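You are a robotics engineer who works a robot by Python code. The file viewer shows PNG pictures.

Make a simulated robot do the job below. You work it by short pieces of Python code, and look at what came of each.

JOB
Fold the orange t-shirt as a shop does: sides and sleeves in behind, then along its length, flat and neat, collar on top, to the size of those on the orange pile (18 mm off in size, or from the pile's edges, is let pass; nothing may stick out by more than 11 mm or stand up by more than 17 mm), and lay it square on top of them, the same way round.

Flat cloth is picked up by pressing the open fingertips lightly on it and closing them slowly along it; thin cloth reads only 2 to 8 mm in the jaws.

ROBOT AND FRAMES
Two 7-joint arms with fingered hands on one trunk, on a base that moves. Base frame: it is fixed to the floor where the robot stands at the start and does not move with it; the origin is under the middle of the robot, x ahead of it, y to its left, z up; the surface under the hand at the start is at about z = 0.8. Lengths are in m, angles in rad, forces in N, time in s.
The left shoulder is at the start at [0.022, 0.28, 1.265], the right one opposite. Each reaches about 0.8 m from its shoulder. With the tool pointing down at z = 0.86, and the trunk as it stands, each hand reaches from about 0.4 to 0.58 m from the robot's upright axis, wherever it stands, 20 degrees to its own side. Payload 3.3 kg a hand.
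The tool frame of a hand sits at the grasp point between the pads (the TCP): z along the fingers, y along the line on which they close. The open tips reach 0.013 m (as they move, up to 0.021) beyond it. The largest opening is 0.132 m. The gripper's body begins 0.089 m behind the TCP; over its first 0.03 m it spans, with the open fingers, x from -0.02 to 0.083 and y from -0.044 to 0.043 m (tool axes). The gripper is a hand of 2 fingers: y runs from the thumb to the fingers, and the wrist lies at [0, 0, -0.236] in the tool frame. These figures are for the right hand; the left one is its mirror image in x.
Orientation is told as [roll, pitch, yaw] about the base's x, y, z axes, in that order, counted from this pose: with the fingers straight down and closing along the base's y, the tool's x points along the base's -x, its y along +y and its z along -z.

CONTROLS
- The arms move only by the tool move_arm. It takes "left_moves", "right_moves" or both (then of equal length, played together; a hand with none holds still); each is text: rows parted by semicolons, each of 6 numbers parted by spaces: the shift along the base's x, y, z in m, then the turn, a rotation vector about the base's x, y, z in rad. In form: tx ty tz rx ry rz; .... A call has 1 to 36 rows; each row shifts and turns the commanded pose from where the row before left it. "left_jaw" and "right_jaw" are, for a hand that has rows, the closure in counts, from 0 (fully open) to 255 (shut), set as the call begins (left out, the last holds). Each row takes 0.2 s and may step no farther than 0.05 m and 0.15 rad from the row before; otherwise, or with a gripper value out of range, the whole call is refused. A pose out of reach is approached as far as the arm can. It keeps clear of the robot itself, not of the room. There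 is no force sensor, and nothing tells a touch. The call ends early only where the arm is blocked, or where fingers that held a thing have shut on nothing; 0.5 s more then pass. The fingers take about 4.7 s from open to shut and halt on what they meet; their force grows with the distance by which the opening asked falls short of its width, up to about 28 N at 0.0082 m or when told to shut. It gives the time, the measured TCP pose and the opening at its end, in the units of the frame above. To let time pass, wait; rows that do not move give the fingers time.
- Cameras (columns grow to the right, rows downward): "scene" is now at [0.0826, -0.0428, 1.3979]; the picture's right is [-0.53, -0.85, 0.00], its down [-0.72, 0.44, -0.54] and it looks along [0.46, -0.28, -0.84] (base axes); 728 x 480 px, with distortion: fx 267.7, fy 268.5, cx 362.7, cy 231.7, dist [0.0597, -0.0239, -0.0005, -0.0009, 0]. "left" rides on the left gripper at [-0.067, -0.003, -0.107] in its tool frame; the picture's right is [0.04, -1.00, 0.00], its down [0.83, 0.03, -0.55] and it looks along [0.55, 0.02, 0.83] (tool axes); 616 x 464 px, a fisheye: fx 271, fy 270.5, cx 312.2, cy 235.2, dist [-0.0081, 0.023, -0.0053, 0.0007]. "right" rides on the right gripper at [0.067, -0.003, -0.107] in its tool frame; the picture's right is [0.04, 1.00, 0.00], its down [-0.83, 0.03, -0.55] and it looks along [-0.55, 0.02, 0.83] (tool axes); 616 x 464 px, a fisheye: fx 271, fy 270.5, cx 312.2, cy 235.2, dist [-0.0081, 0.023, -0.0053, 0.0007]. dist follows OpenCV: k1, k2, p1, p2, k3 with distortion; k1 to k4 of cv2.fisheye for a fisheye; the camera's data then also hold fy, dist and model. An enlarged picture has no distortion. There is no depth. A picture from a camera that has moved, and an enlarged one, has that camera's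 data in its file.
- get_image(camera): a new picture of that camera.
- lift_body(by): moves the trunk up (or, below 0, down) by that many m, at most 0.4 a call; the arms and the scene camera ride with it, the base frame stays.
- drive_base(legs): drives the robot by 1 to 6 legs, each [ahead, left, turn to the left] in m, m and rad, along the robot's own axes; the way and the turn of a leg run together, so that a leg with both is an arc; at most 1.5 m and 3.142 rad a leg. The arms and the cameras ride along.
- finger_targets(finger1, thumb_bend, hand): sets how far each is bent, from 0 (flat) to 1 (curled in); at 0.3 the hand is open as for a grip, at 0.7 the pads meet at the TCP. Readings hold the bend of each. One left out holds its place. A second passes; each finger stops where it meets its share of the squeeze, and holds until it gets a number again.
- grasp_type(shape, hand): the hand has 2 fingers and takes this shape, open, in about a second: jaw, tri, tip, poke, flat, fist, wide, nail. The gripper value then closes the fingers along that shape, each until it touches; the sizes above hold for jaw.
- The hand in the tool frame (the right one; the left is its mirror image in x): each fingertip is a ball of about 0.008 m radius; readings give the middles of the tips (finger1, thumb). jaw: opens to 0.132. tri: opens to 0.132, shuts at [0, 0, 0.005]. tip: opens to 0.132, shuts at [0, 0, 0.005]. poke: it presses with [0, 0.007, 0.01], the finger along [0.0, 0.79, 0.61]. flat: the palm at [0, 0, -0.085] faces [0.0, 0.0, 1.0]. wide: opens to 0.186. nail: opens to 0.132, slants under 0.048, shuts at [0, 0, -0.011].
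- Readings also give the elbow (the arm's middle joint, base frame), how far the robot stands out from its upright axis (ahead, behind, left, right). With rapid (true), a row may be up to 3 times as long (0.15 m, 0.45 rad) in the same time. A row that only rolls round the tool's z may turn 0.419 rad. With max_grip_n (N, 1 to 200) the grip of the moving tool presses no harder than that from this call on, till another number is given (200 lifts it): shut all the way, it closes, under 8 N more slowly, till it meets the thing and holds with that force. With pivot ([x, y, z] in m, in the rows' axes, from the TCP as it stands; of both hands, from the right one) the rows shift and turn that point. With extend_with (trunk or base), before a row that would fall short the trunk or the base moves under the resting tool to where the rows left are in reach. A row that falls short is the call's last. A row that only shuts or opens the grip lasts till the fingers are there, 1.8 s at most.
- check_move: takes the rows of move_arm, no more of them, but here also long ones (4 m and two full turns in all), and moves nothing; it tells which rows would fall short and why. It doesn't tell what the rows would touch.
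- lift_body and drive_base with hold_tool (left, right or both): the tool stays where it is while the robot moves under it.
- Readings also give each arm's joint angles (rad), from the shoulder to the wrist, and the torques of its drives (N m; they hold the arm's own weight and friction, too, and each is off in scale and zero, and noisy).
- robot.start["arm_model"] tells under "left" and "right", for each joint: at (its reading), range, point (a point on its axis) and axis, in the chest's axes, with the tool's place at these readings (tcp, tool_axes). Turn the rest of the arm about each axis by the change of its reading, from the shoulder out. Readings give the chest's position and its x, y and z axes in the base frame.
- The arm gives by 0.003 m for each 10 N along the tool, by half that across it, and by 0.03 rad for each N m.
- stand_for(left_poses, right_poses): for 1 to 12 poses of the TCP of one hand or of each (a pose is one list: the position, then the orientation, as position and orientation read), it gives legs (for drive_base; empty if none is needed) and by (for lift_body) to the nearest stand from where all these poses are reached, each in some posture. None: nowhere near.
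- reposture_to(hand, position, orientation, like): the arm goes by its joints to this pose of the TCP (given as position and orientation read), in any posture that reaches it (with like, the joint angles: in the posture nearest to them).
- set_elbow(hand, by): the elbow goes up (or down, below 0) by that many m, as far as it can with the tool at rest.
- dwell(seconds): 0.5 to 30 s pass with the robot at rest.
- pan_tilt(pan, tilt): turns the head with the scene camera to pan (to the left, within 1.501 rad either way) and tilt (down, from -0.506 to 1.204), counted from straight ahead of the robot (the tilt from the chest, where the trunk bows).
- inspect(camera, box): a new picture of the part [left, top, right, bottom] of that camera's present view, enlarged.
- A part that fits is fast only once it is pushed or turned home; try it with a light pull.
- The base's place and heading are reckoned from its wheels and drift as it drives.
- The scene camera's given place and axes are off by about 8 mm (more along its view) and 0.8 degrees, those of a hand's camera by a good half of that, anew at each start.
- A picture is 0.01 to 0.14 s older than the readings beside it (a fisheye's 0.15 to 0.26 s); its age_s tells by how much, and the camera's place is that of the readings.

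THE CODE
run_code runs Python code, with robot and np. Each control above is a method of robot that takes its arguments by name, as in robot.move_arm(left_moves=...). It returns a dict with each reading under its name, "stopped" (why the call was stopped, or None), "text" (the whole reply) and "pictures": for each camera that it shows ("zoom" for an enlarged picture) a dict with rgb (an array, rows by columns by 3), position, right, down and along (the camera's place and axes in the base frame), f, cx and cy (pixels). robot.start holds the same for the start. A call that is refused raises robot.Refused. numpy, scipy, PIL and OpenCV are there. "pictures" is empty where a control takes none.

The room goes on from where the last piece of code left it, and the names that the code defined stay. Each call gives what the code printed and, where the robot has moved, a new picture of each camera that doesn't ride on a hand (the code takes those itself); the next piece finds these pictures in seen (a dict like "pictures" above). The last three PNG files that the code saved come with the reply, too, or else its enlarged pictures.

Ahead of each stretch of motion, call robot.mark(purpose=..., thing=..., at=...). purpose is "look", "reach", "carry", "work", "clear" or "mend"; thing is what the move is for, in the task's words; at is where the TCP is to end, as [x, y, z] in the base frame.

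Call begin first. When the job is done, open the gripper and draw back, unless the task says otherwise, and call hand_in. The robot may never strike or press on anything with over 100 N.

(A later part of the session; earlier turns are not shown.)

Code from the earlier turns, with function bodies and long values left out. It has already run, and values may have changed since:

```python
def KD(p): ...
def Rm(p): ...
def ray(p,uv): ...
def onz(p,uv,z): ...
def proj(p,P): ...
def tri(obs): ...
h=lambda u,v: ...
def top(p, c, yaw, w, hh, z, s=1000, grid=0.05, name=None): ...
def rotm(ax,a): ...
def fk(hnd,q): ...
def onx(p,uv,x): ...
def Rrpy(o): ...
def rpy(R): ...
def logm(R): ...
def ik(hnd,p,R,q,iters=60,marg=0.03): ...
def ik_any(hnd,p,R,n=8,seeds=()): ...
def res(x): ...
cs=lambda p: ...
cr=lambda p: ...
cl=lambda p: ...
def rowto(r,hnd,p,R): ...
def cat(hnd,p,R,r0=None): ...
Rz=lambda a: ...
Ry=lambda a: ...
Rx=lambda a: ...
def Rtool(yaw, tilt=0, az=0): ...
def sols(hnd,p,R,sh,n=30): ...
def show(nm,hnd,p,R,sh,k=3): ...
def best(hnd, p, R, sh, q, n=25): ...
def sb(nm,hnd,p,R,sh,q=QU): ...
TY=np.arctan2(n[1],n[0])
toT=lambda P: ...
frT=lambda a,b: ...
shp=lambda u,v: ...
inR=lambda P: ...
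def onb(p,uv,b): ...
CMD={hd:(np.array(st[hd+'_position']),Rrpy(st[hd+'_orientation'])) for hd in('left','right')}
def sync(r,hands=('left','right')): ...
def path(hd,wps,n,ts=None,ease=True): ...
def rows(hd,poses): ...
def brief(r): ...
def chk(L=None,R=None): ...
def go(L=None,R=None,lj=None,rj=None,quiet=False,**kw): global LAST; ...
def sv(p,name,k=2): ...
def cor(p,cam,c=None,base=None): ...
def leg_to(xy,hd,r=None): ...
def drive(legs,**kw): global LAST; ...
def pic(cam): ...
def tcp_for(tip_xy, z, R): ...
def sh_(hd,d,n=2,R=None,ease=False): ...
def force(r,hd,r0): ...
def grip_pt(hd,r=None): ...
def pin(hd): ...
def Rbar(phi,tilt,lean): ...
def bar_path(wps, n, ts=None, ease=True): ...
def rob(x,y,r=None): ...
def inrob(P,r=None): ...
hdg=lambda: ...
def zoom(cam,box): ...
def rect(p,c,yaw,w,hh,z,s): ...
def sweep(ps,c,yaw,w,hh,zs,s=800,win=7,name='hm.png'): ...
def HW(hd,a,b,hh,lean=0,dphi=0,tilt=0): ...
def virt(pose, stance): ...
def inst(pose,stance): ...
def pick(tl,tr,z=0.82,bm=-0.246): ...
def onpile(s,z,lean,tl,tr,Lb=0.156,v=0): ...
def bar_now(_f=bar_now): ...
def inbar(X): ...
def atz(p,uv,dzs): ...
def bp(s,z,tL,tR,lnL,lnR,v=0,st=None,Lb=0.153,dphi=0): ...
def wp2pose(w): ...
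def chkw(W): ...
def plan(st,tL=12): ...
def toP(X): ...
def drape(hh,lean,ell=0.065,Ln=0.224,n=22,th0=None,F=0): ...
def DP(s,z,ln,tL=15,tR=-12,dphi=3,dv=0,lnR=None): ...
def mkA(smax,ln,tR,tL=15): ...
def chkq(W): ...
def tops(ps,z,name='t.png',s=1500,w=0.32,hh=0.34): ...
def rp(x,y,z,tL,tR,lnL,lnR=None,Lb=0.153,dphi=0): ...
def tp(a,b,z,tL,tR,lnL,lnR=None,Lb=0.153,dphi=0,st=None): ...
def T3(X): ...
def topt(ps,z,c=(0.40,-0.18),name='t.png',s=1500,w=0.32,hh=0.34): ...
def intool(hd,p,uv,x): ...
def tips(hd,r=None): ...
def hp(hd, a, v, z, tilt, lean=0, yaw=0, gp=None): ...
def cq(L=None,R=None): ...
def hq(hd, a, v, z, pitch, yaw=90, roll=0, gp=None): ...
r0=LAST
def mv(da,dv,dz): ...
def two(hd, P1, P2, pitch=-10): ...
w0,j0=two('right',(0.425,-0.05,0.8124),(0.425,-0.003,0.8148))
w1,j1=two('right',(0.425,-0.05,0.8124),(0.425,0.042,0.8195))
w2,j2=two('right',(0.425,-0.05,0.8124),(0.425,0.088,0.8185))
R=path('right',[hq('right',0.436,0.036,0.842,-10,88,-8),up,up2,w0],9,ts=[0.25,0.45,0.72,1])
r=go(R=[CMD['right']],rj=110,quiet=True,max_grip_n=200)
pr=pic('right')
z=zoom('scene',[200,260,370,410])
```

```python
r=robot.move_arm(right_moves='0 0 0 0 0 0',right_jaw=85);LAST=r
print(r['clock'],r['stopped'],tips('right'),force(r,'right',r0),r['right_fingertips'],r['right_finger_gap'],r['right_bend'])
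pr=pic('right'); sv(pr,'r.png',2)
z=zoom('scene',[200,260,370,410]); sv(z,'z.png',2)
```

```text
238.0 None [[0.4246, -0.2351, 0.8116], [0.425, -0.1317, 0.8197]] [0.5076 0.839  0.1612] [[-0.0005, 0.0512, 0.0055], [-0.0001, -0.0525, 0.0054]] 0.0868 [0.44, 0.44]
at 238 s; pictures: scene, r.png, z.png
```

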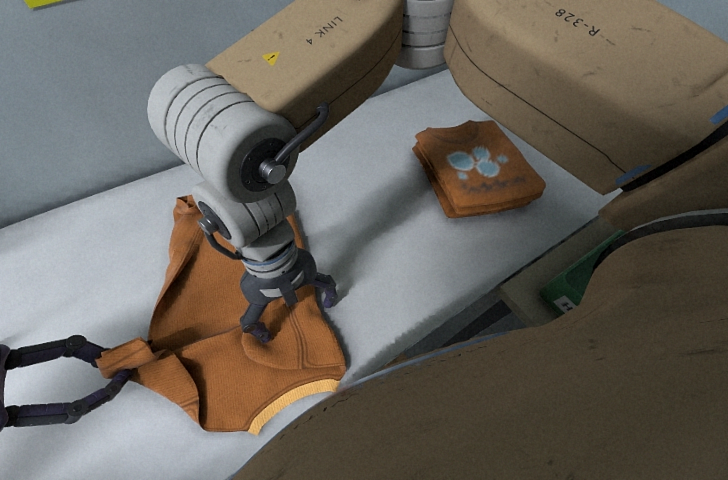

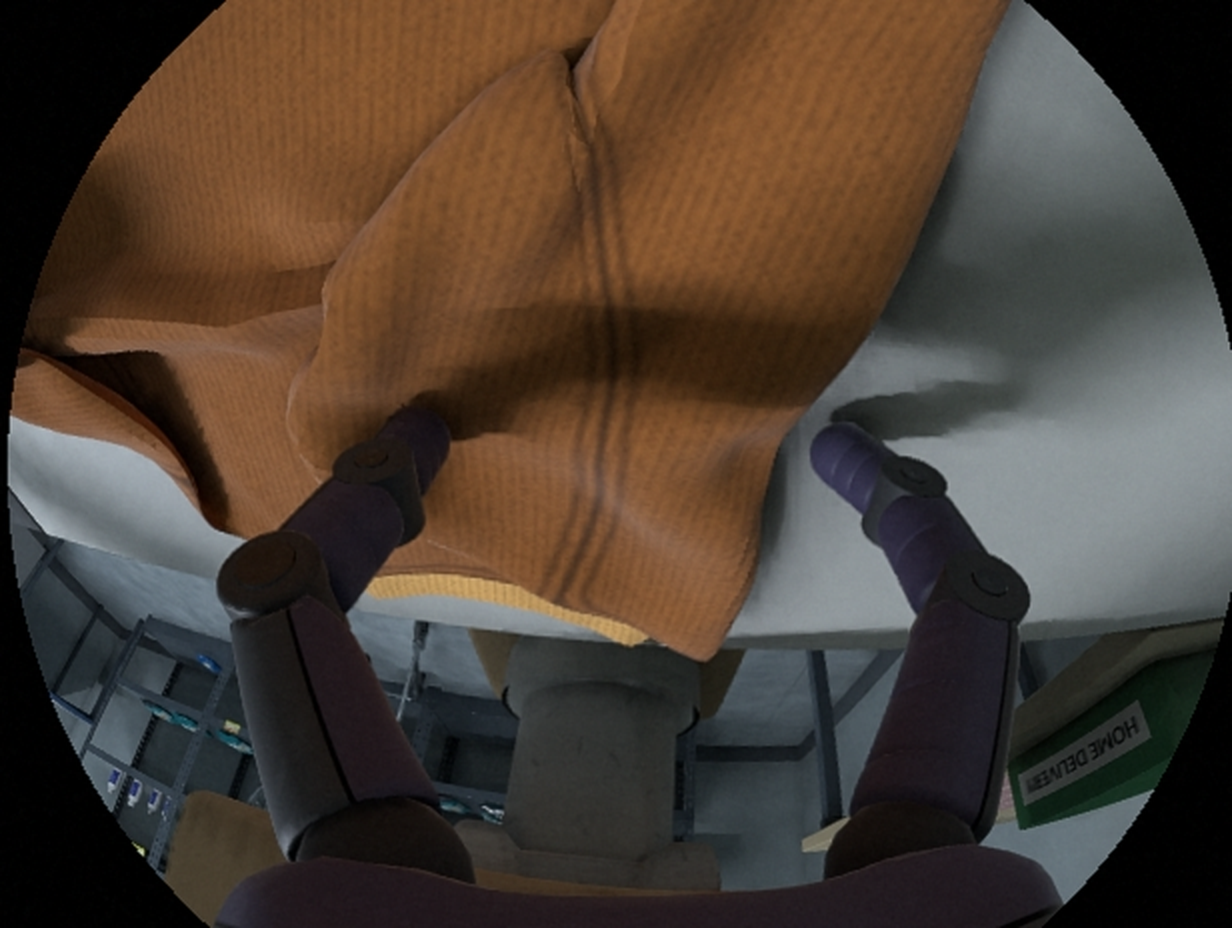

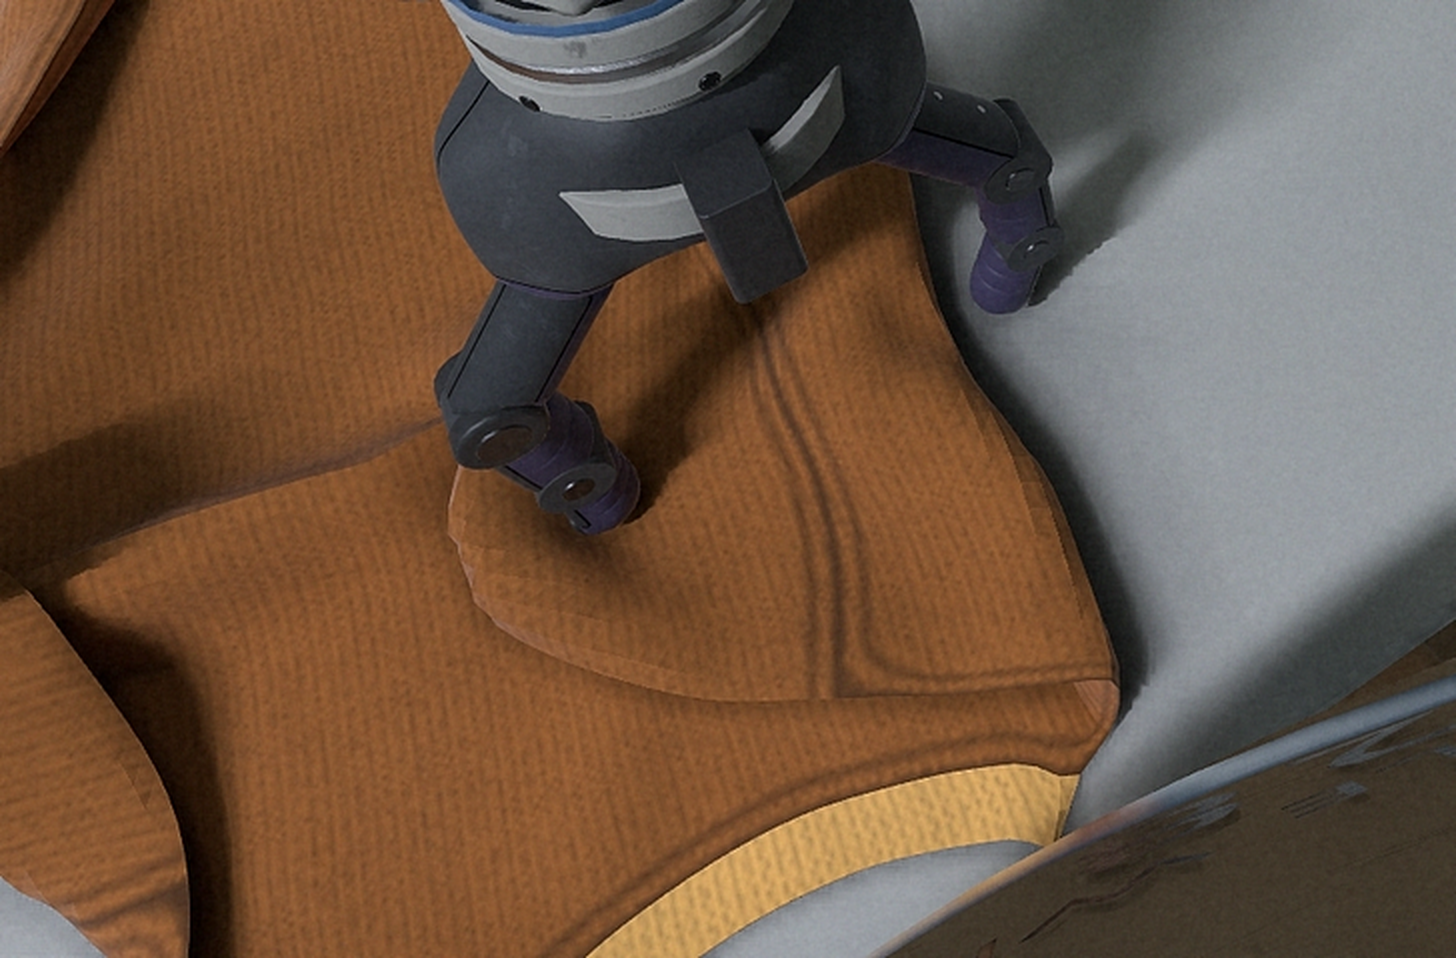

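```python
z=zoom('scene',[140,150,450,450])
top(z,frT(0.55,-0.18),TY,0.5,0.54,0.808,s=2000,grid=0.05,name='t.png')
top(pr,frT(0.45,-0.16),TY,0.3,0.3,0.812,s=3000,grid=0.025,name='tr.png')
pl=pic('left'); sv(pl,'l.png',2)
```

```text
at 238 s; pictures: t.png, tr.png, l.png
```

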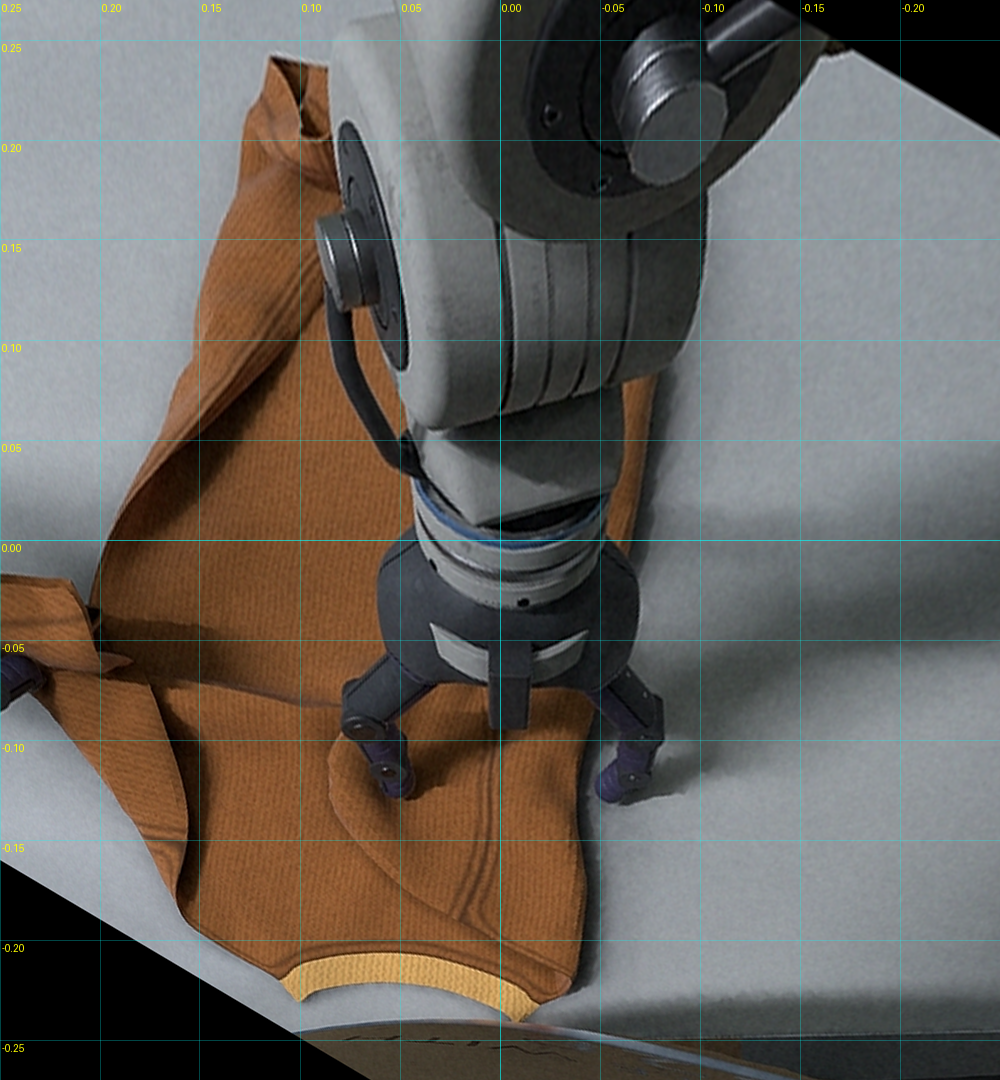

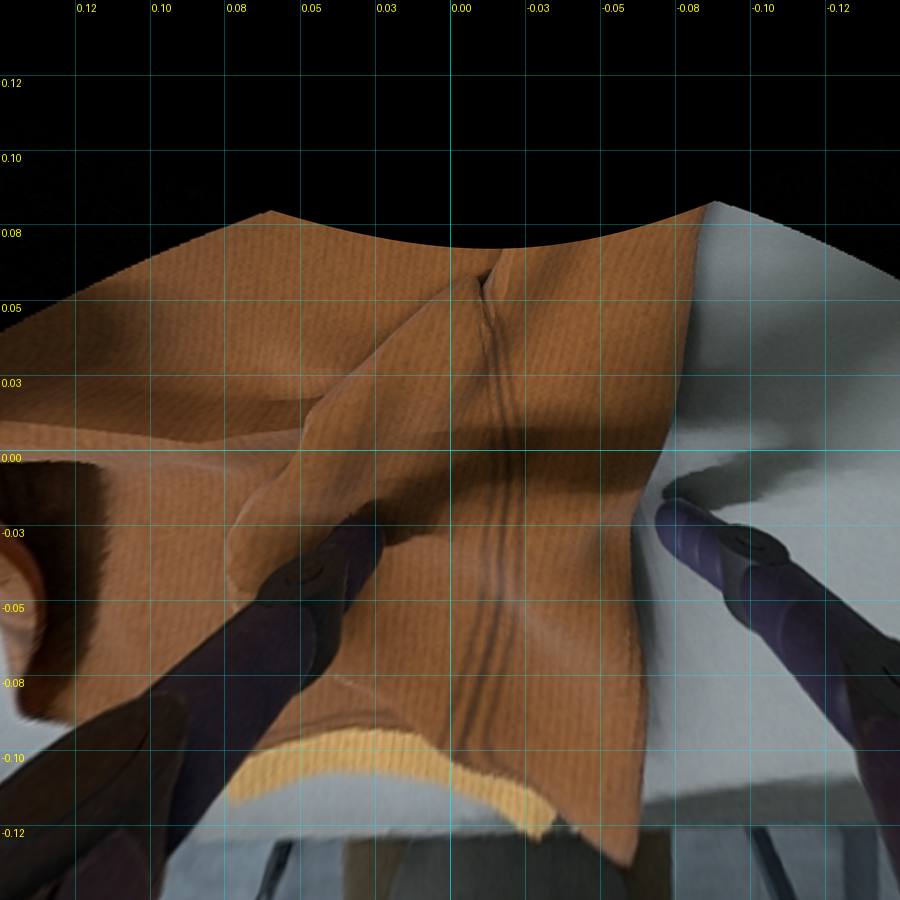

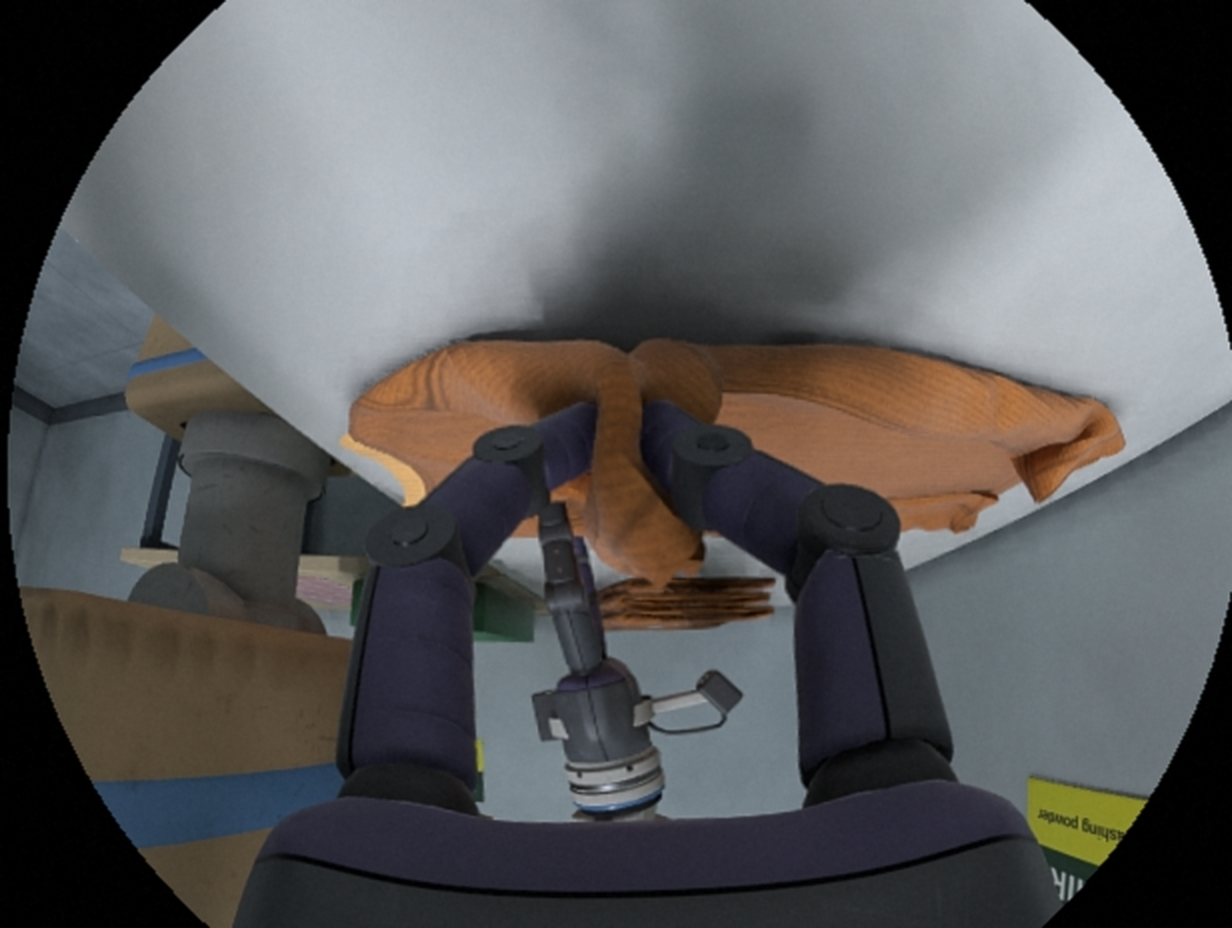

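```python
S=0.1037
def lt(a,v,z,dz=0.0):  # right hand, its robot-left tip at (a,v,z), other tip dz higher
    return two('right',(a,v-np.sqrt(S*S-dz*dz),z+dz),(a,v,z))[0]
R=path('right',[lt(0.422,0.044,0.838,-0.004),lt(0.41,0.012,0.838,0.0),lt(0.405,0.002,0.8150,0.002)],6)
R2=[lt(0.405,v,0.8146,0.002) for v in np.linspace(-0.003,-0.04,6)]
L=path('left',[hp('left',0.468,0.216,0.853,36)],6);L+= [L[-1]]*6
print(cq(L=L,R=R+R2))
r=go(L=L,R=R+R2,quiet=True);print(tips('right'),force(r,'right',r0))
pr=pic('right'); sv(pr,'r.png',2)
z=zoom('scene',[140,150,450,450]); sv(z,'z.png',2)
top(z,frT(0.55,-0.18),TY,0.5,0.54,0.808,s=2000,grid=0.05,name='t.png')
```

```text
every row is in reach
[[0.4044, -0.3226, 0.8159], [0.4049, -0.2191, 0.8143]] [0.5716 1.9244 2.8195]
at 241 s; pictures: scene, r.png, z.png, t.png
```

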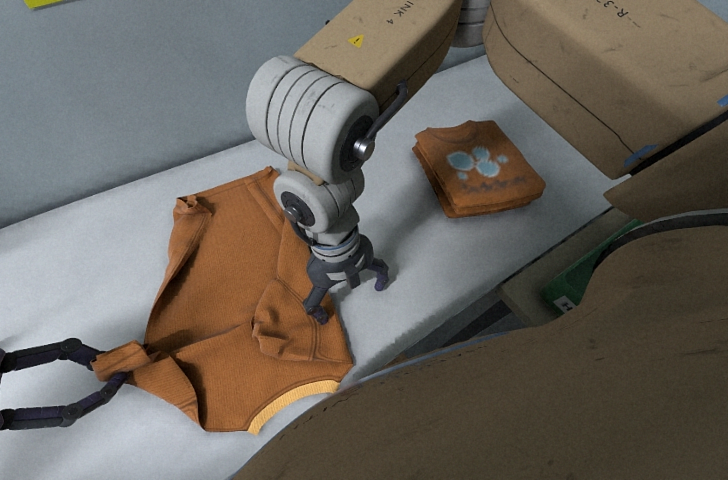

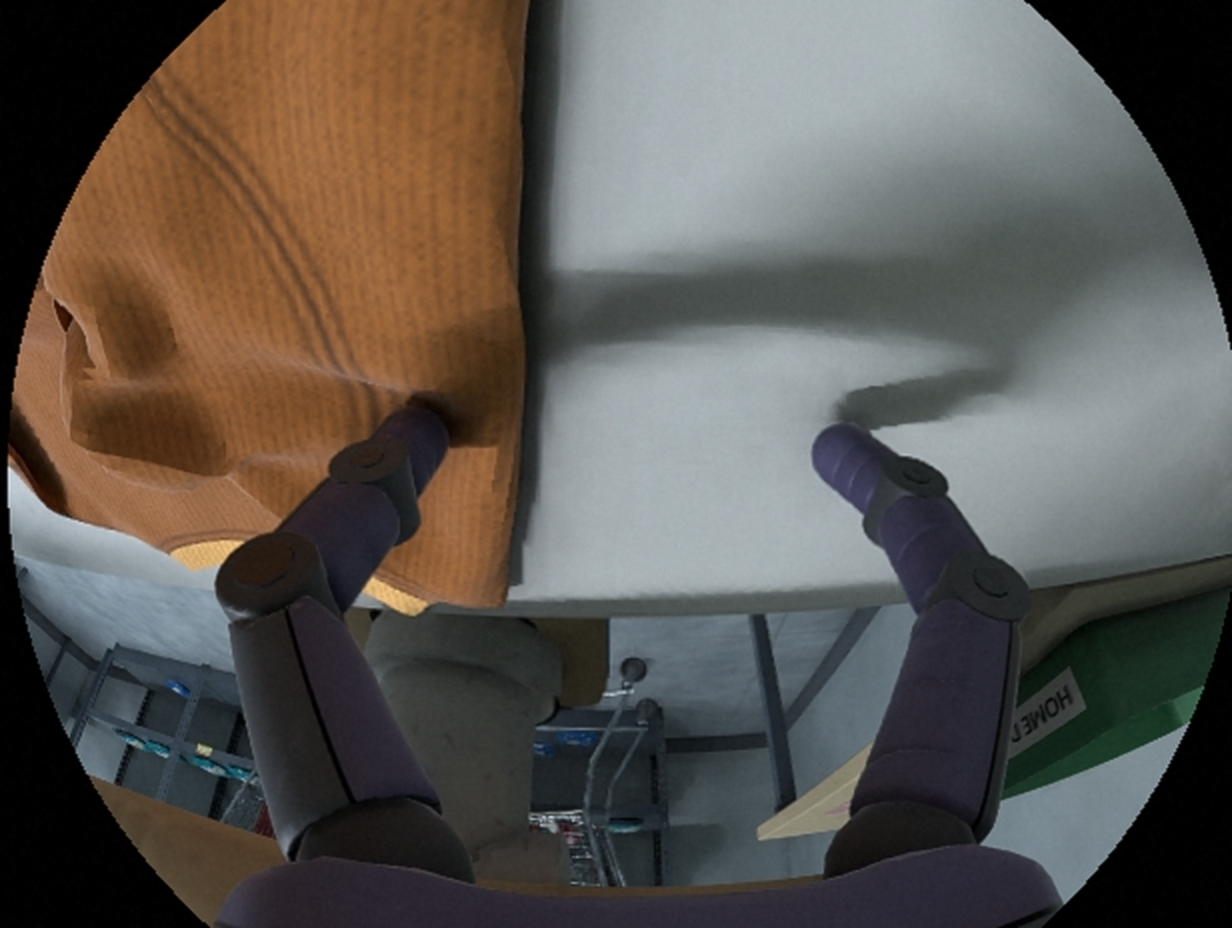

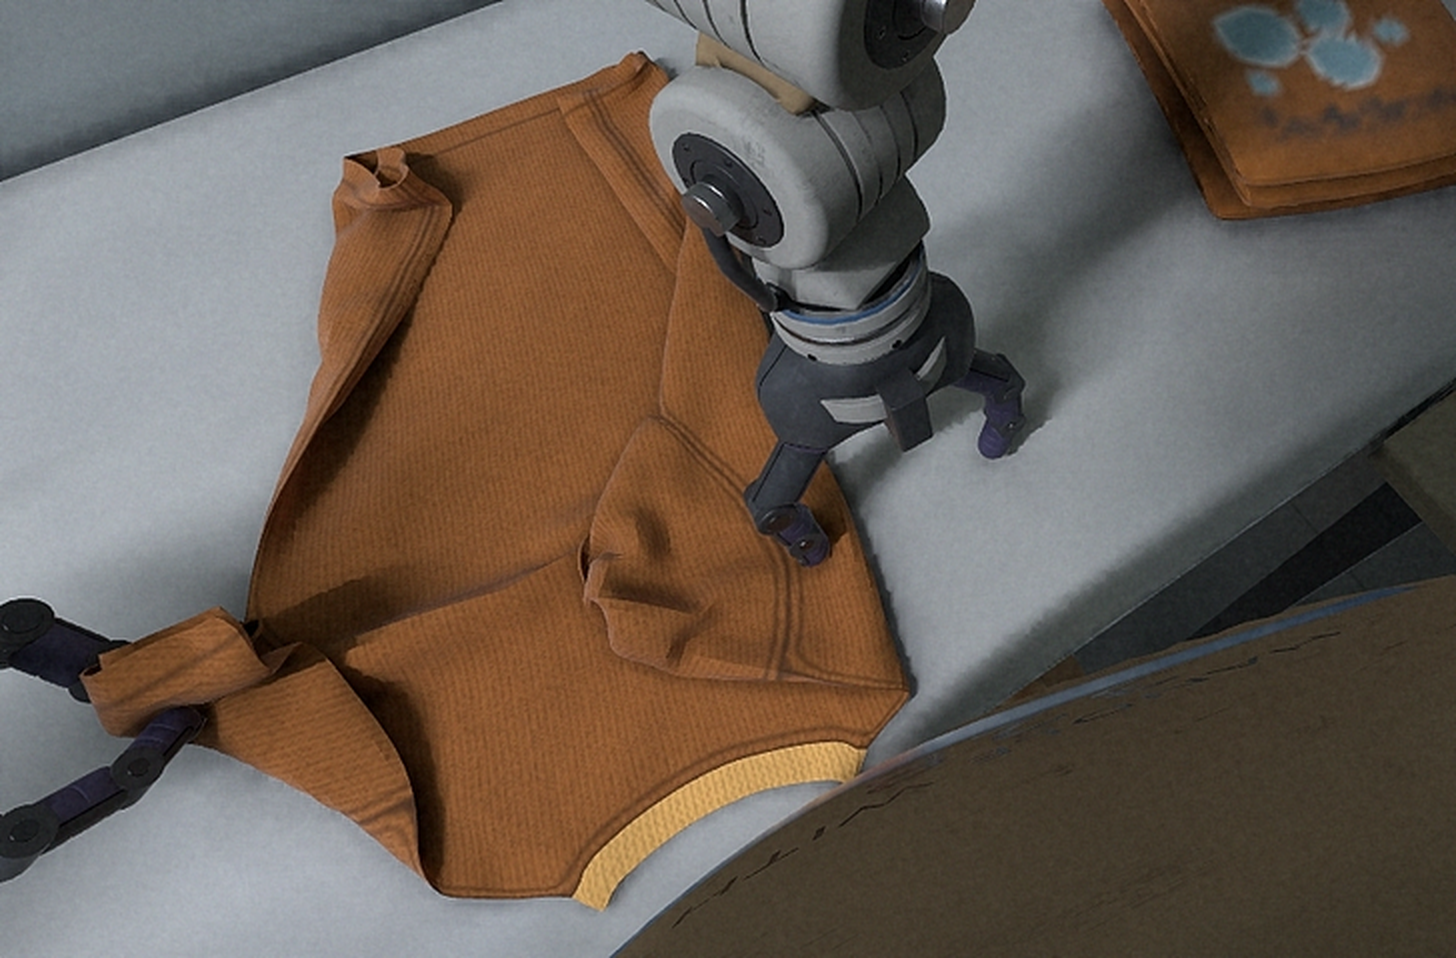

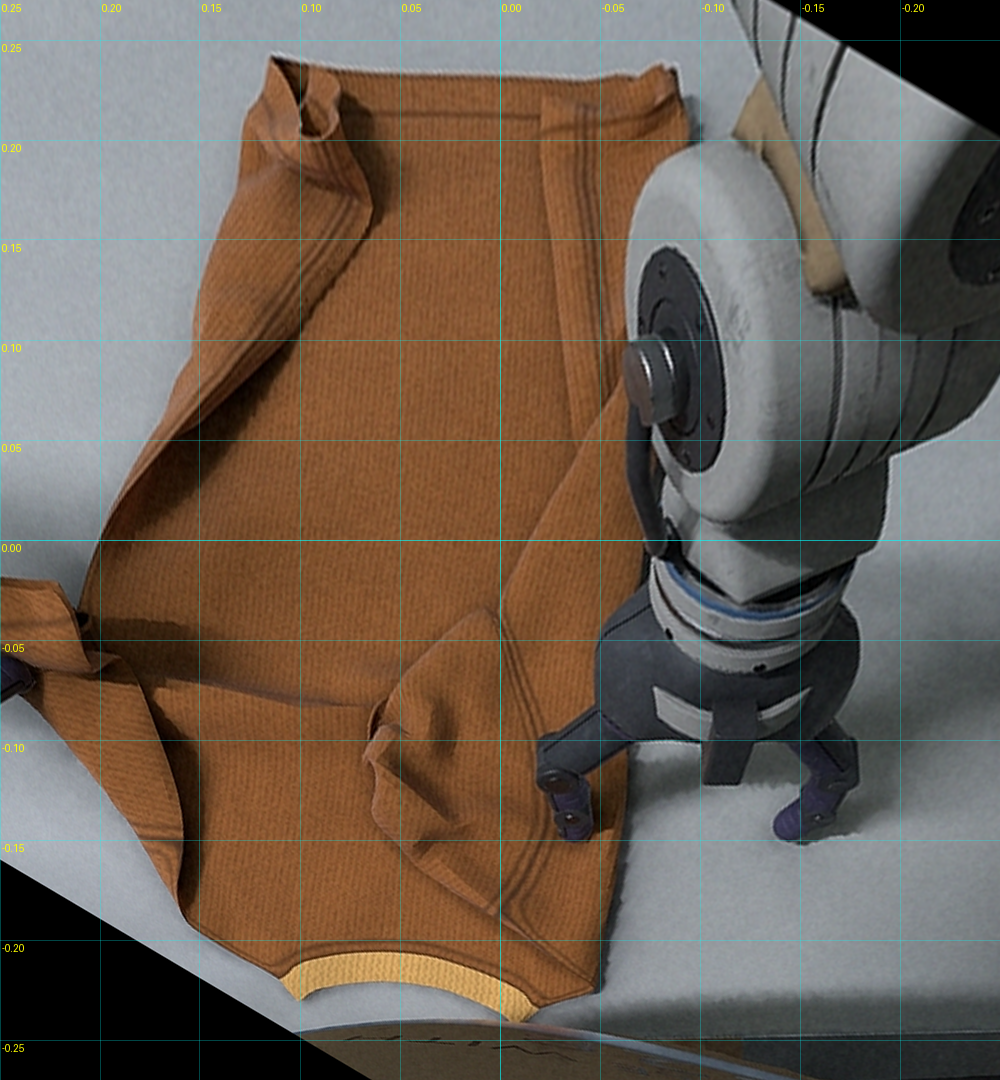

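```python
zs=zoom('scene',[235,290,315,370]); sv(zs,'zs.png',2)
zr=zoom('right',[0,110,160,290]); sv(zr,'zr.png',2)
zs2=zoom('scene',[70,310,220,440]); sv(zs2,'zs2.png',2)
```

```text
at 241 s; pictures: zs.png, zr.png, zs2.png
```

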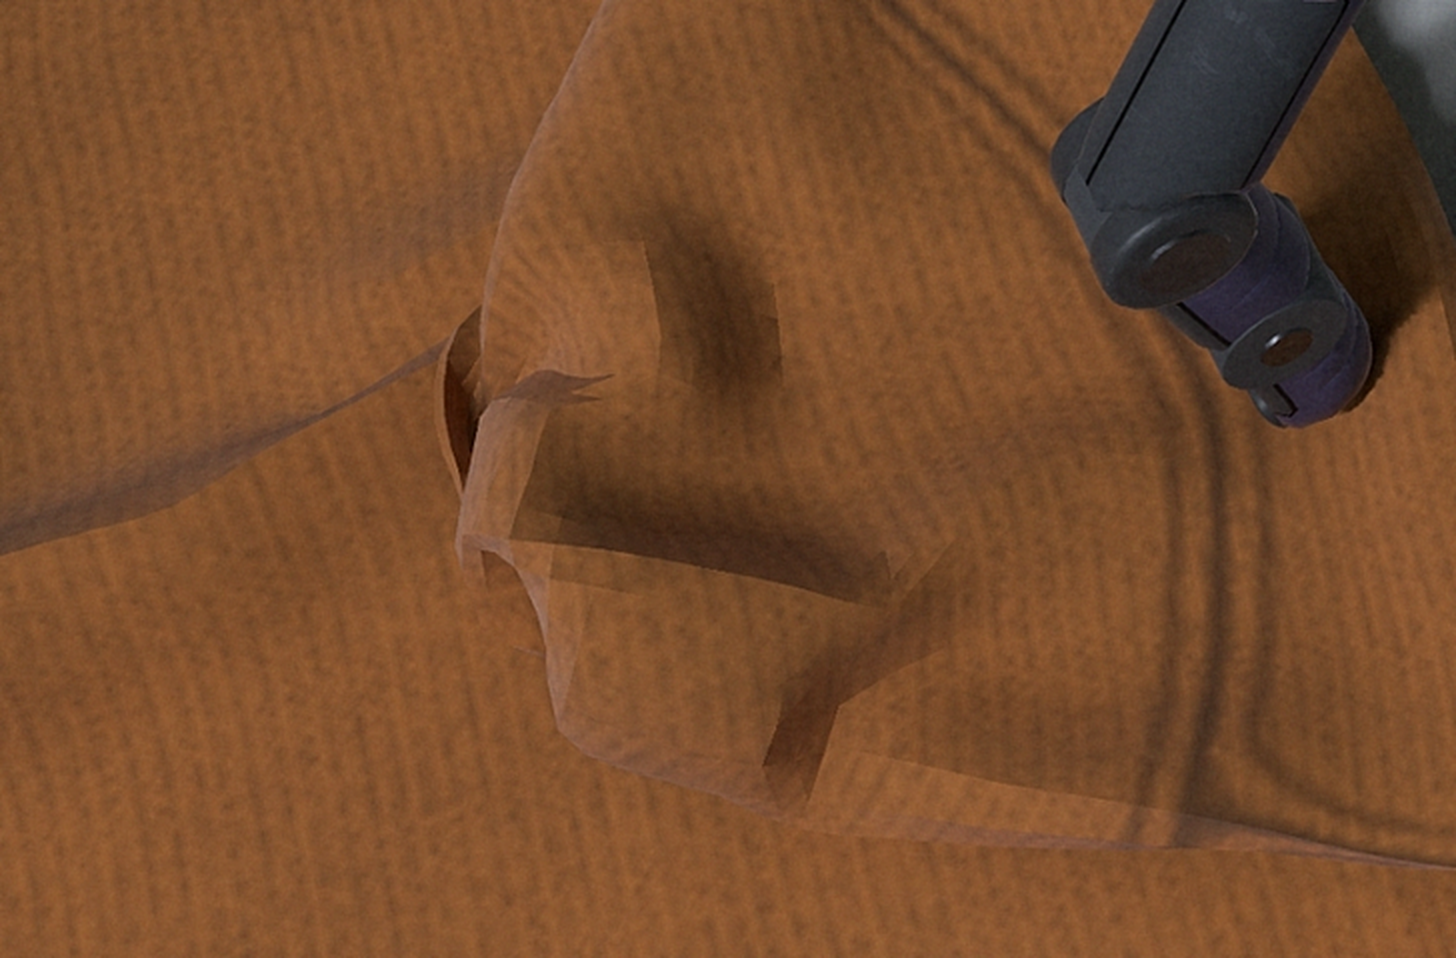

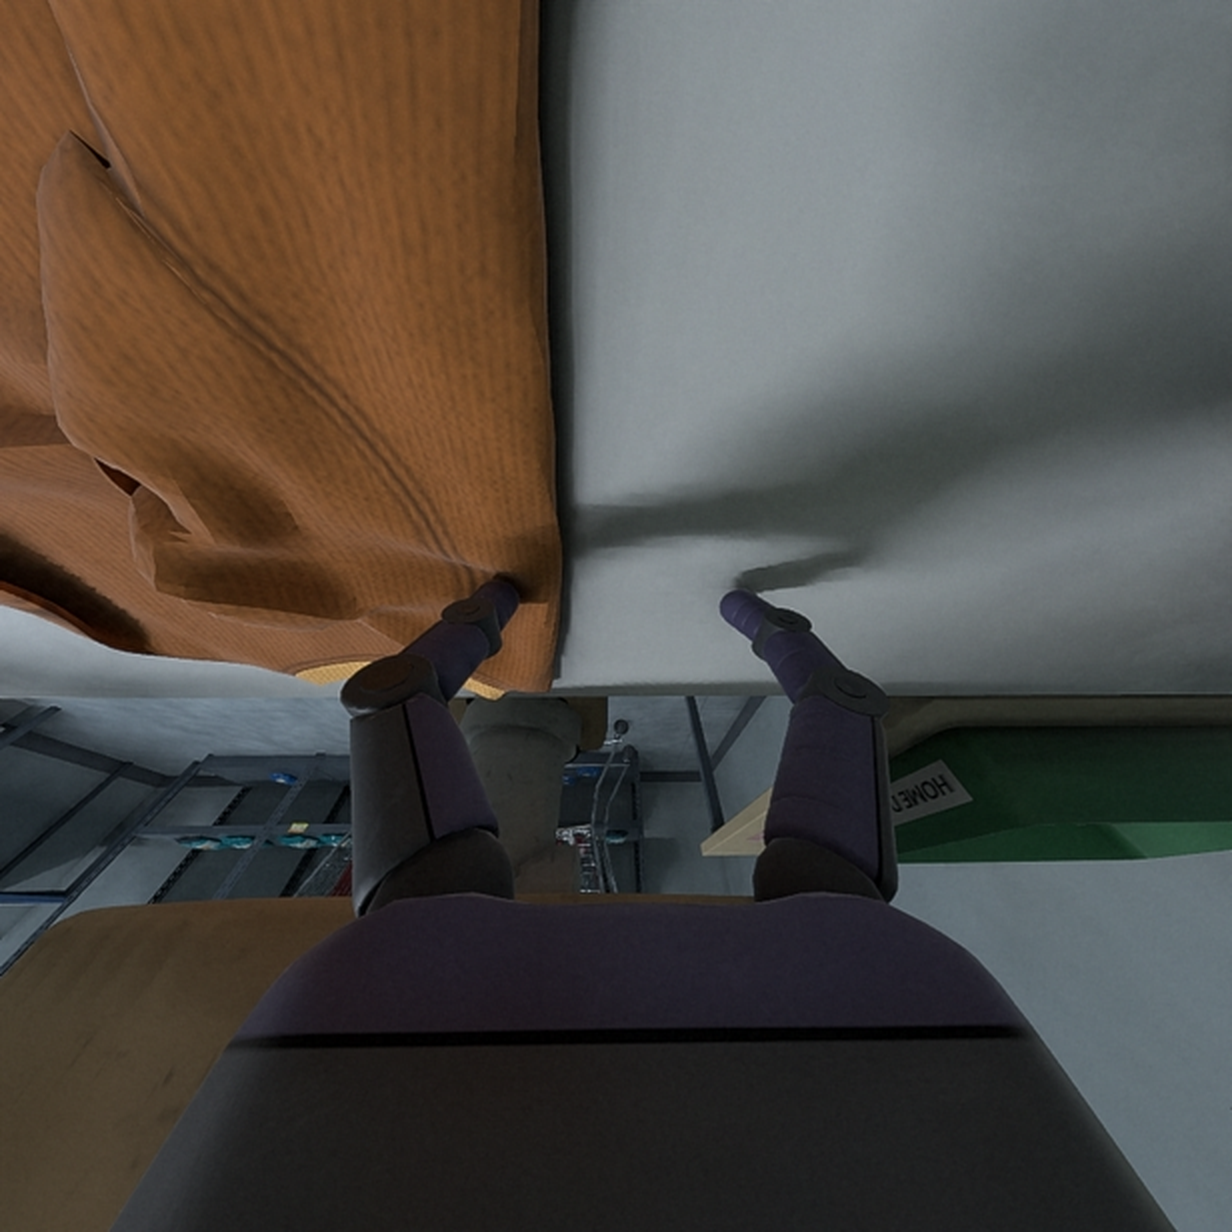

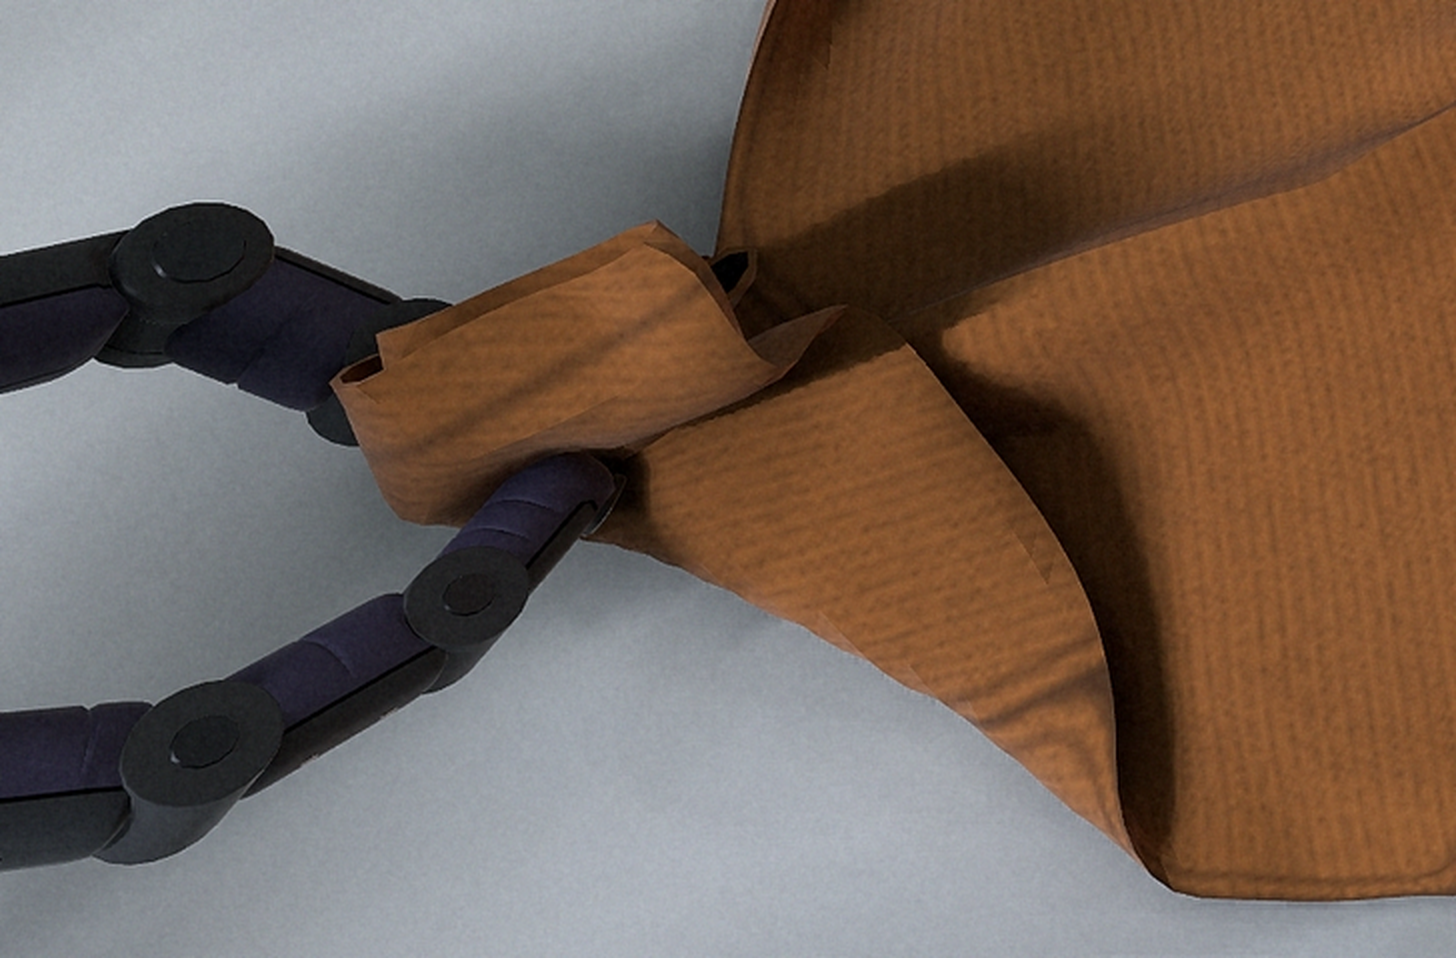

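```python
prs={'lump peak':((500,545),(158,578)),'ridge end':((880,600),(345,620)),'far bump':((640,300),(215,515)),'kink':((540,385),(185,540)),'arc':((440,380),(128,485))}
for k,(a_,b_) in prs.items():
    X,e=tri([(zs,h(*a_)),(zr,h(*b_))])
    t_=T3(X);print(k,round(t_[0],4),round(t_[1]+0.18,4),round(t_[2],4),e)
```

```text
lump peak 0.4278 0.0569 0.8351 [0.0013, 0.0013]
ridge end 0.4013 0.0205 0.8261 [0.0009, 0.0009]
far bump 0.4479 0.0313 0.8291 [0.0036, 0.0036]
kink 0.4417 0.0446 0.8321 [0.0049, 0.0049]
arc 0.4535 0.0581 0.8223 [0.0041, 0.0041]
at 241 s; pictures: none, as the robot has not moved
```

```python
S=0.128
R=path('right',[lt(0.408,-0.025,0.845,0.0),lt(0.425,0.06,0.856,-0.008),lt(0.43,0.09,0.835,0.0),lt(0.43,0.091,0.8132,0.005)],10,ts=[0.2,0.55,0.8,1])
print(cq(R=R))
R2=[lt(0.43-0.003*i/12,v,0.8130,0.006) for i,v in enumerate(np.linspace(0.075,-0.10,12))]
print(cq(R=R+R2))
```

```text
every row is in reach
every row is in reach
at 241 s; pictures: scene
```

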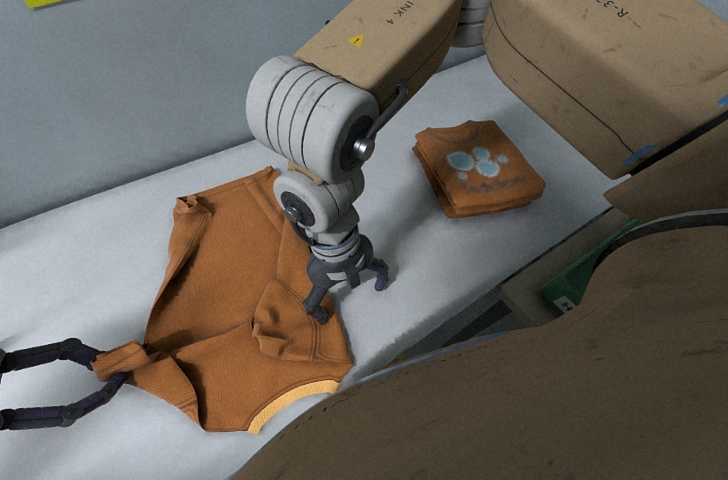

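```python
robot.mark(purpose='mend',thing='right sleeve of the orange t-shirt',at=[float(x) for x in R2[-1][0]])
r=go(L=[CMD['left']]*len(R),R=R,rj=40,quiet=True,max_grip_n=200);print(tips('right'),force(r,'right',r0),r['right_finger_gap'])
assert abs(r['right_finger_gap']-0.111)<0.008 and abs(tips('right')[1][1]+0.089)<0.006
r=go(R=R2,quiet=True);print(tips('right'),force(r,'right',r0),r['right_finger_gap'])
pr=pic('right'); sv(pr,'r.png',2)
z=zoom('scene',[170,200,450,450]); sv(z,'z.png',2)
```

```text
[[0.4297, -0.2157, 0.818], [0.4299, -0.0881, 0.8125]] [0.1234 1.4277 0.3417] 0.11
[[0.427, -0.4074, 0.8191], [0.4272, -0.2798, 0.8126]] [0.6762 2.2203 2.4909] 0.1104
at 247 s; pictures: scene, r.png, z.png
```

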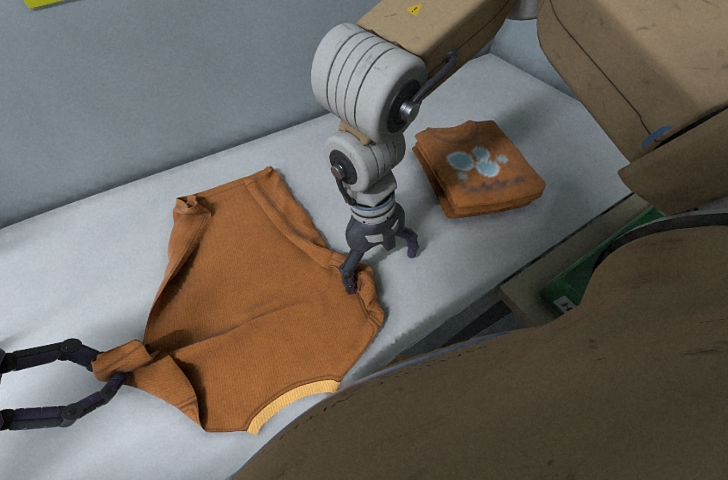

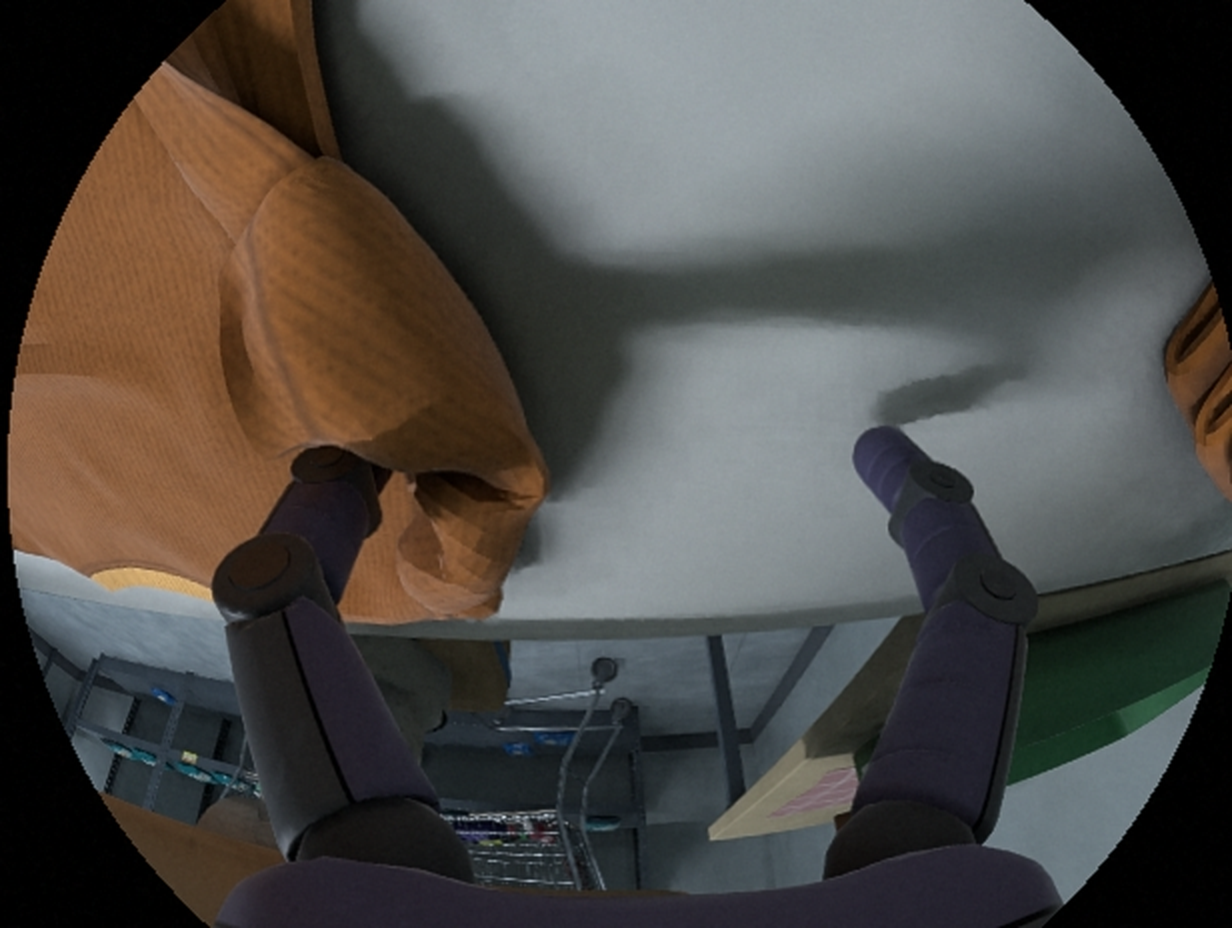

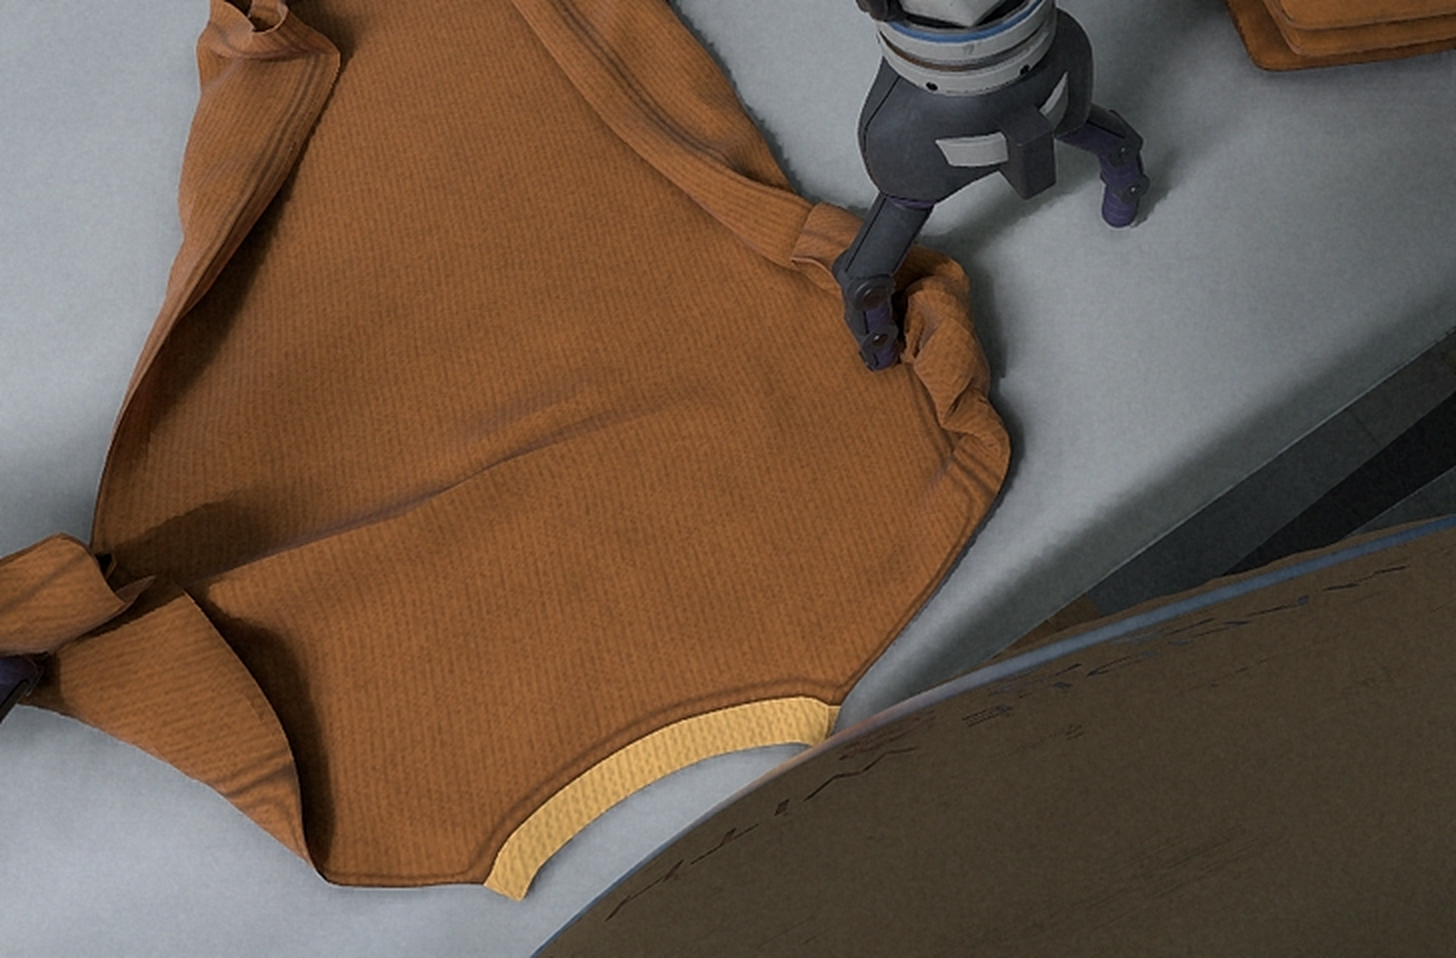

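```python
R=[]
n=8
for i in range(1,n+1):
    S=0.128-(0.128-0.087)*i/n
    R.append(lt(0.427-0.002*i/n,-0.10-0.075*i/n,0.8130,0.004))
print(cq(R=R))
r=go(R=R,rj=120,quiet=True);print(tips('right'),force(r,'right',r0),r['right_finger_gap'])
pr=pic('right'); sv(pr,'r.png',2)
z=zoom('scene',[300,200,450,350]); sv(z,'z.png',2)
```

```text
every row is in reach
[[0.4246, -0.4419, 0.8169], [0.4241, -0.3564, 0.813]] [0.7593 2.3044 3.9115] 0.0696
at 253 s; pictures: scene, r.png, z.png
```

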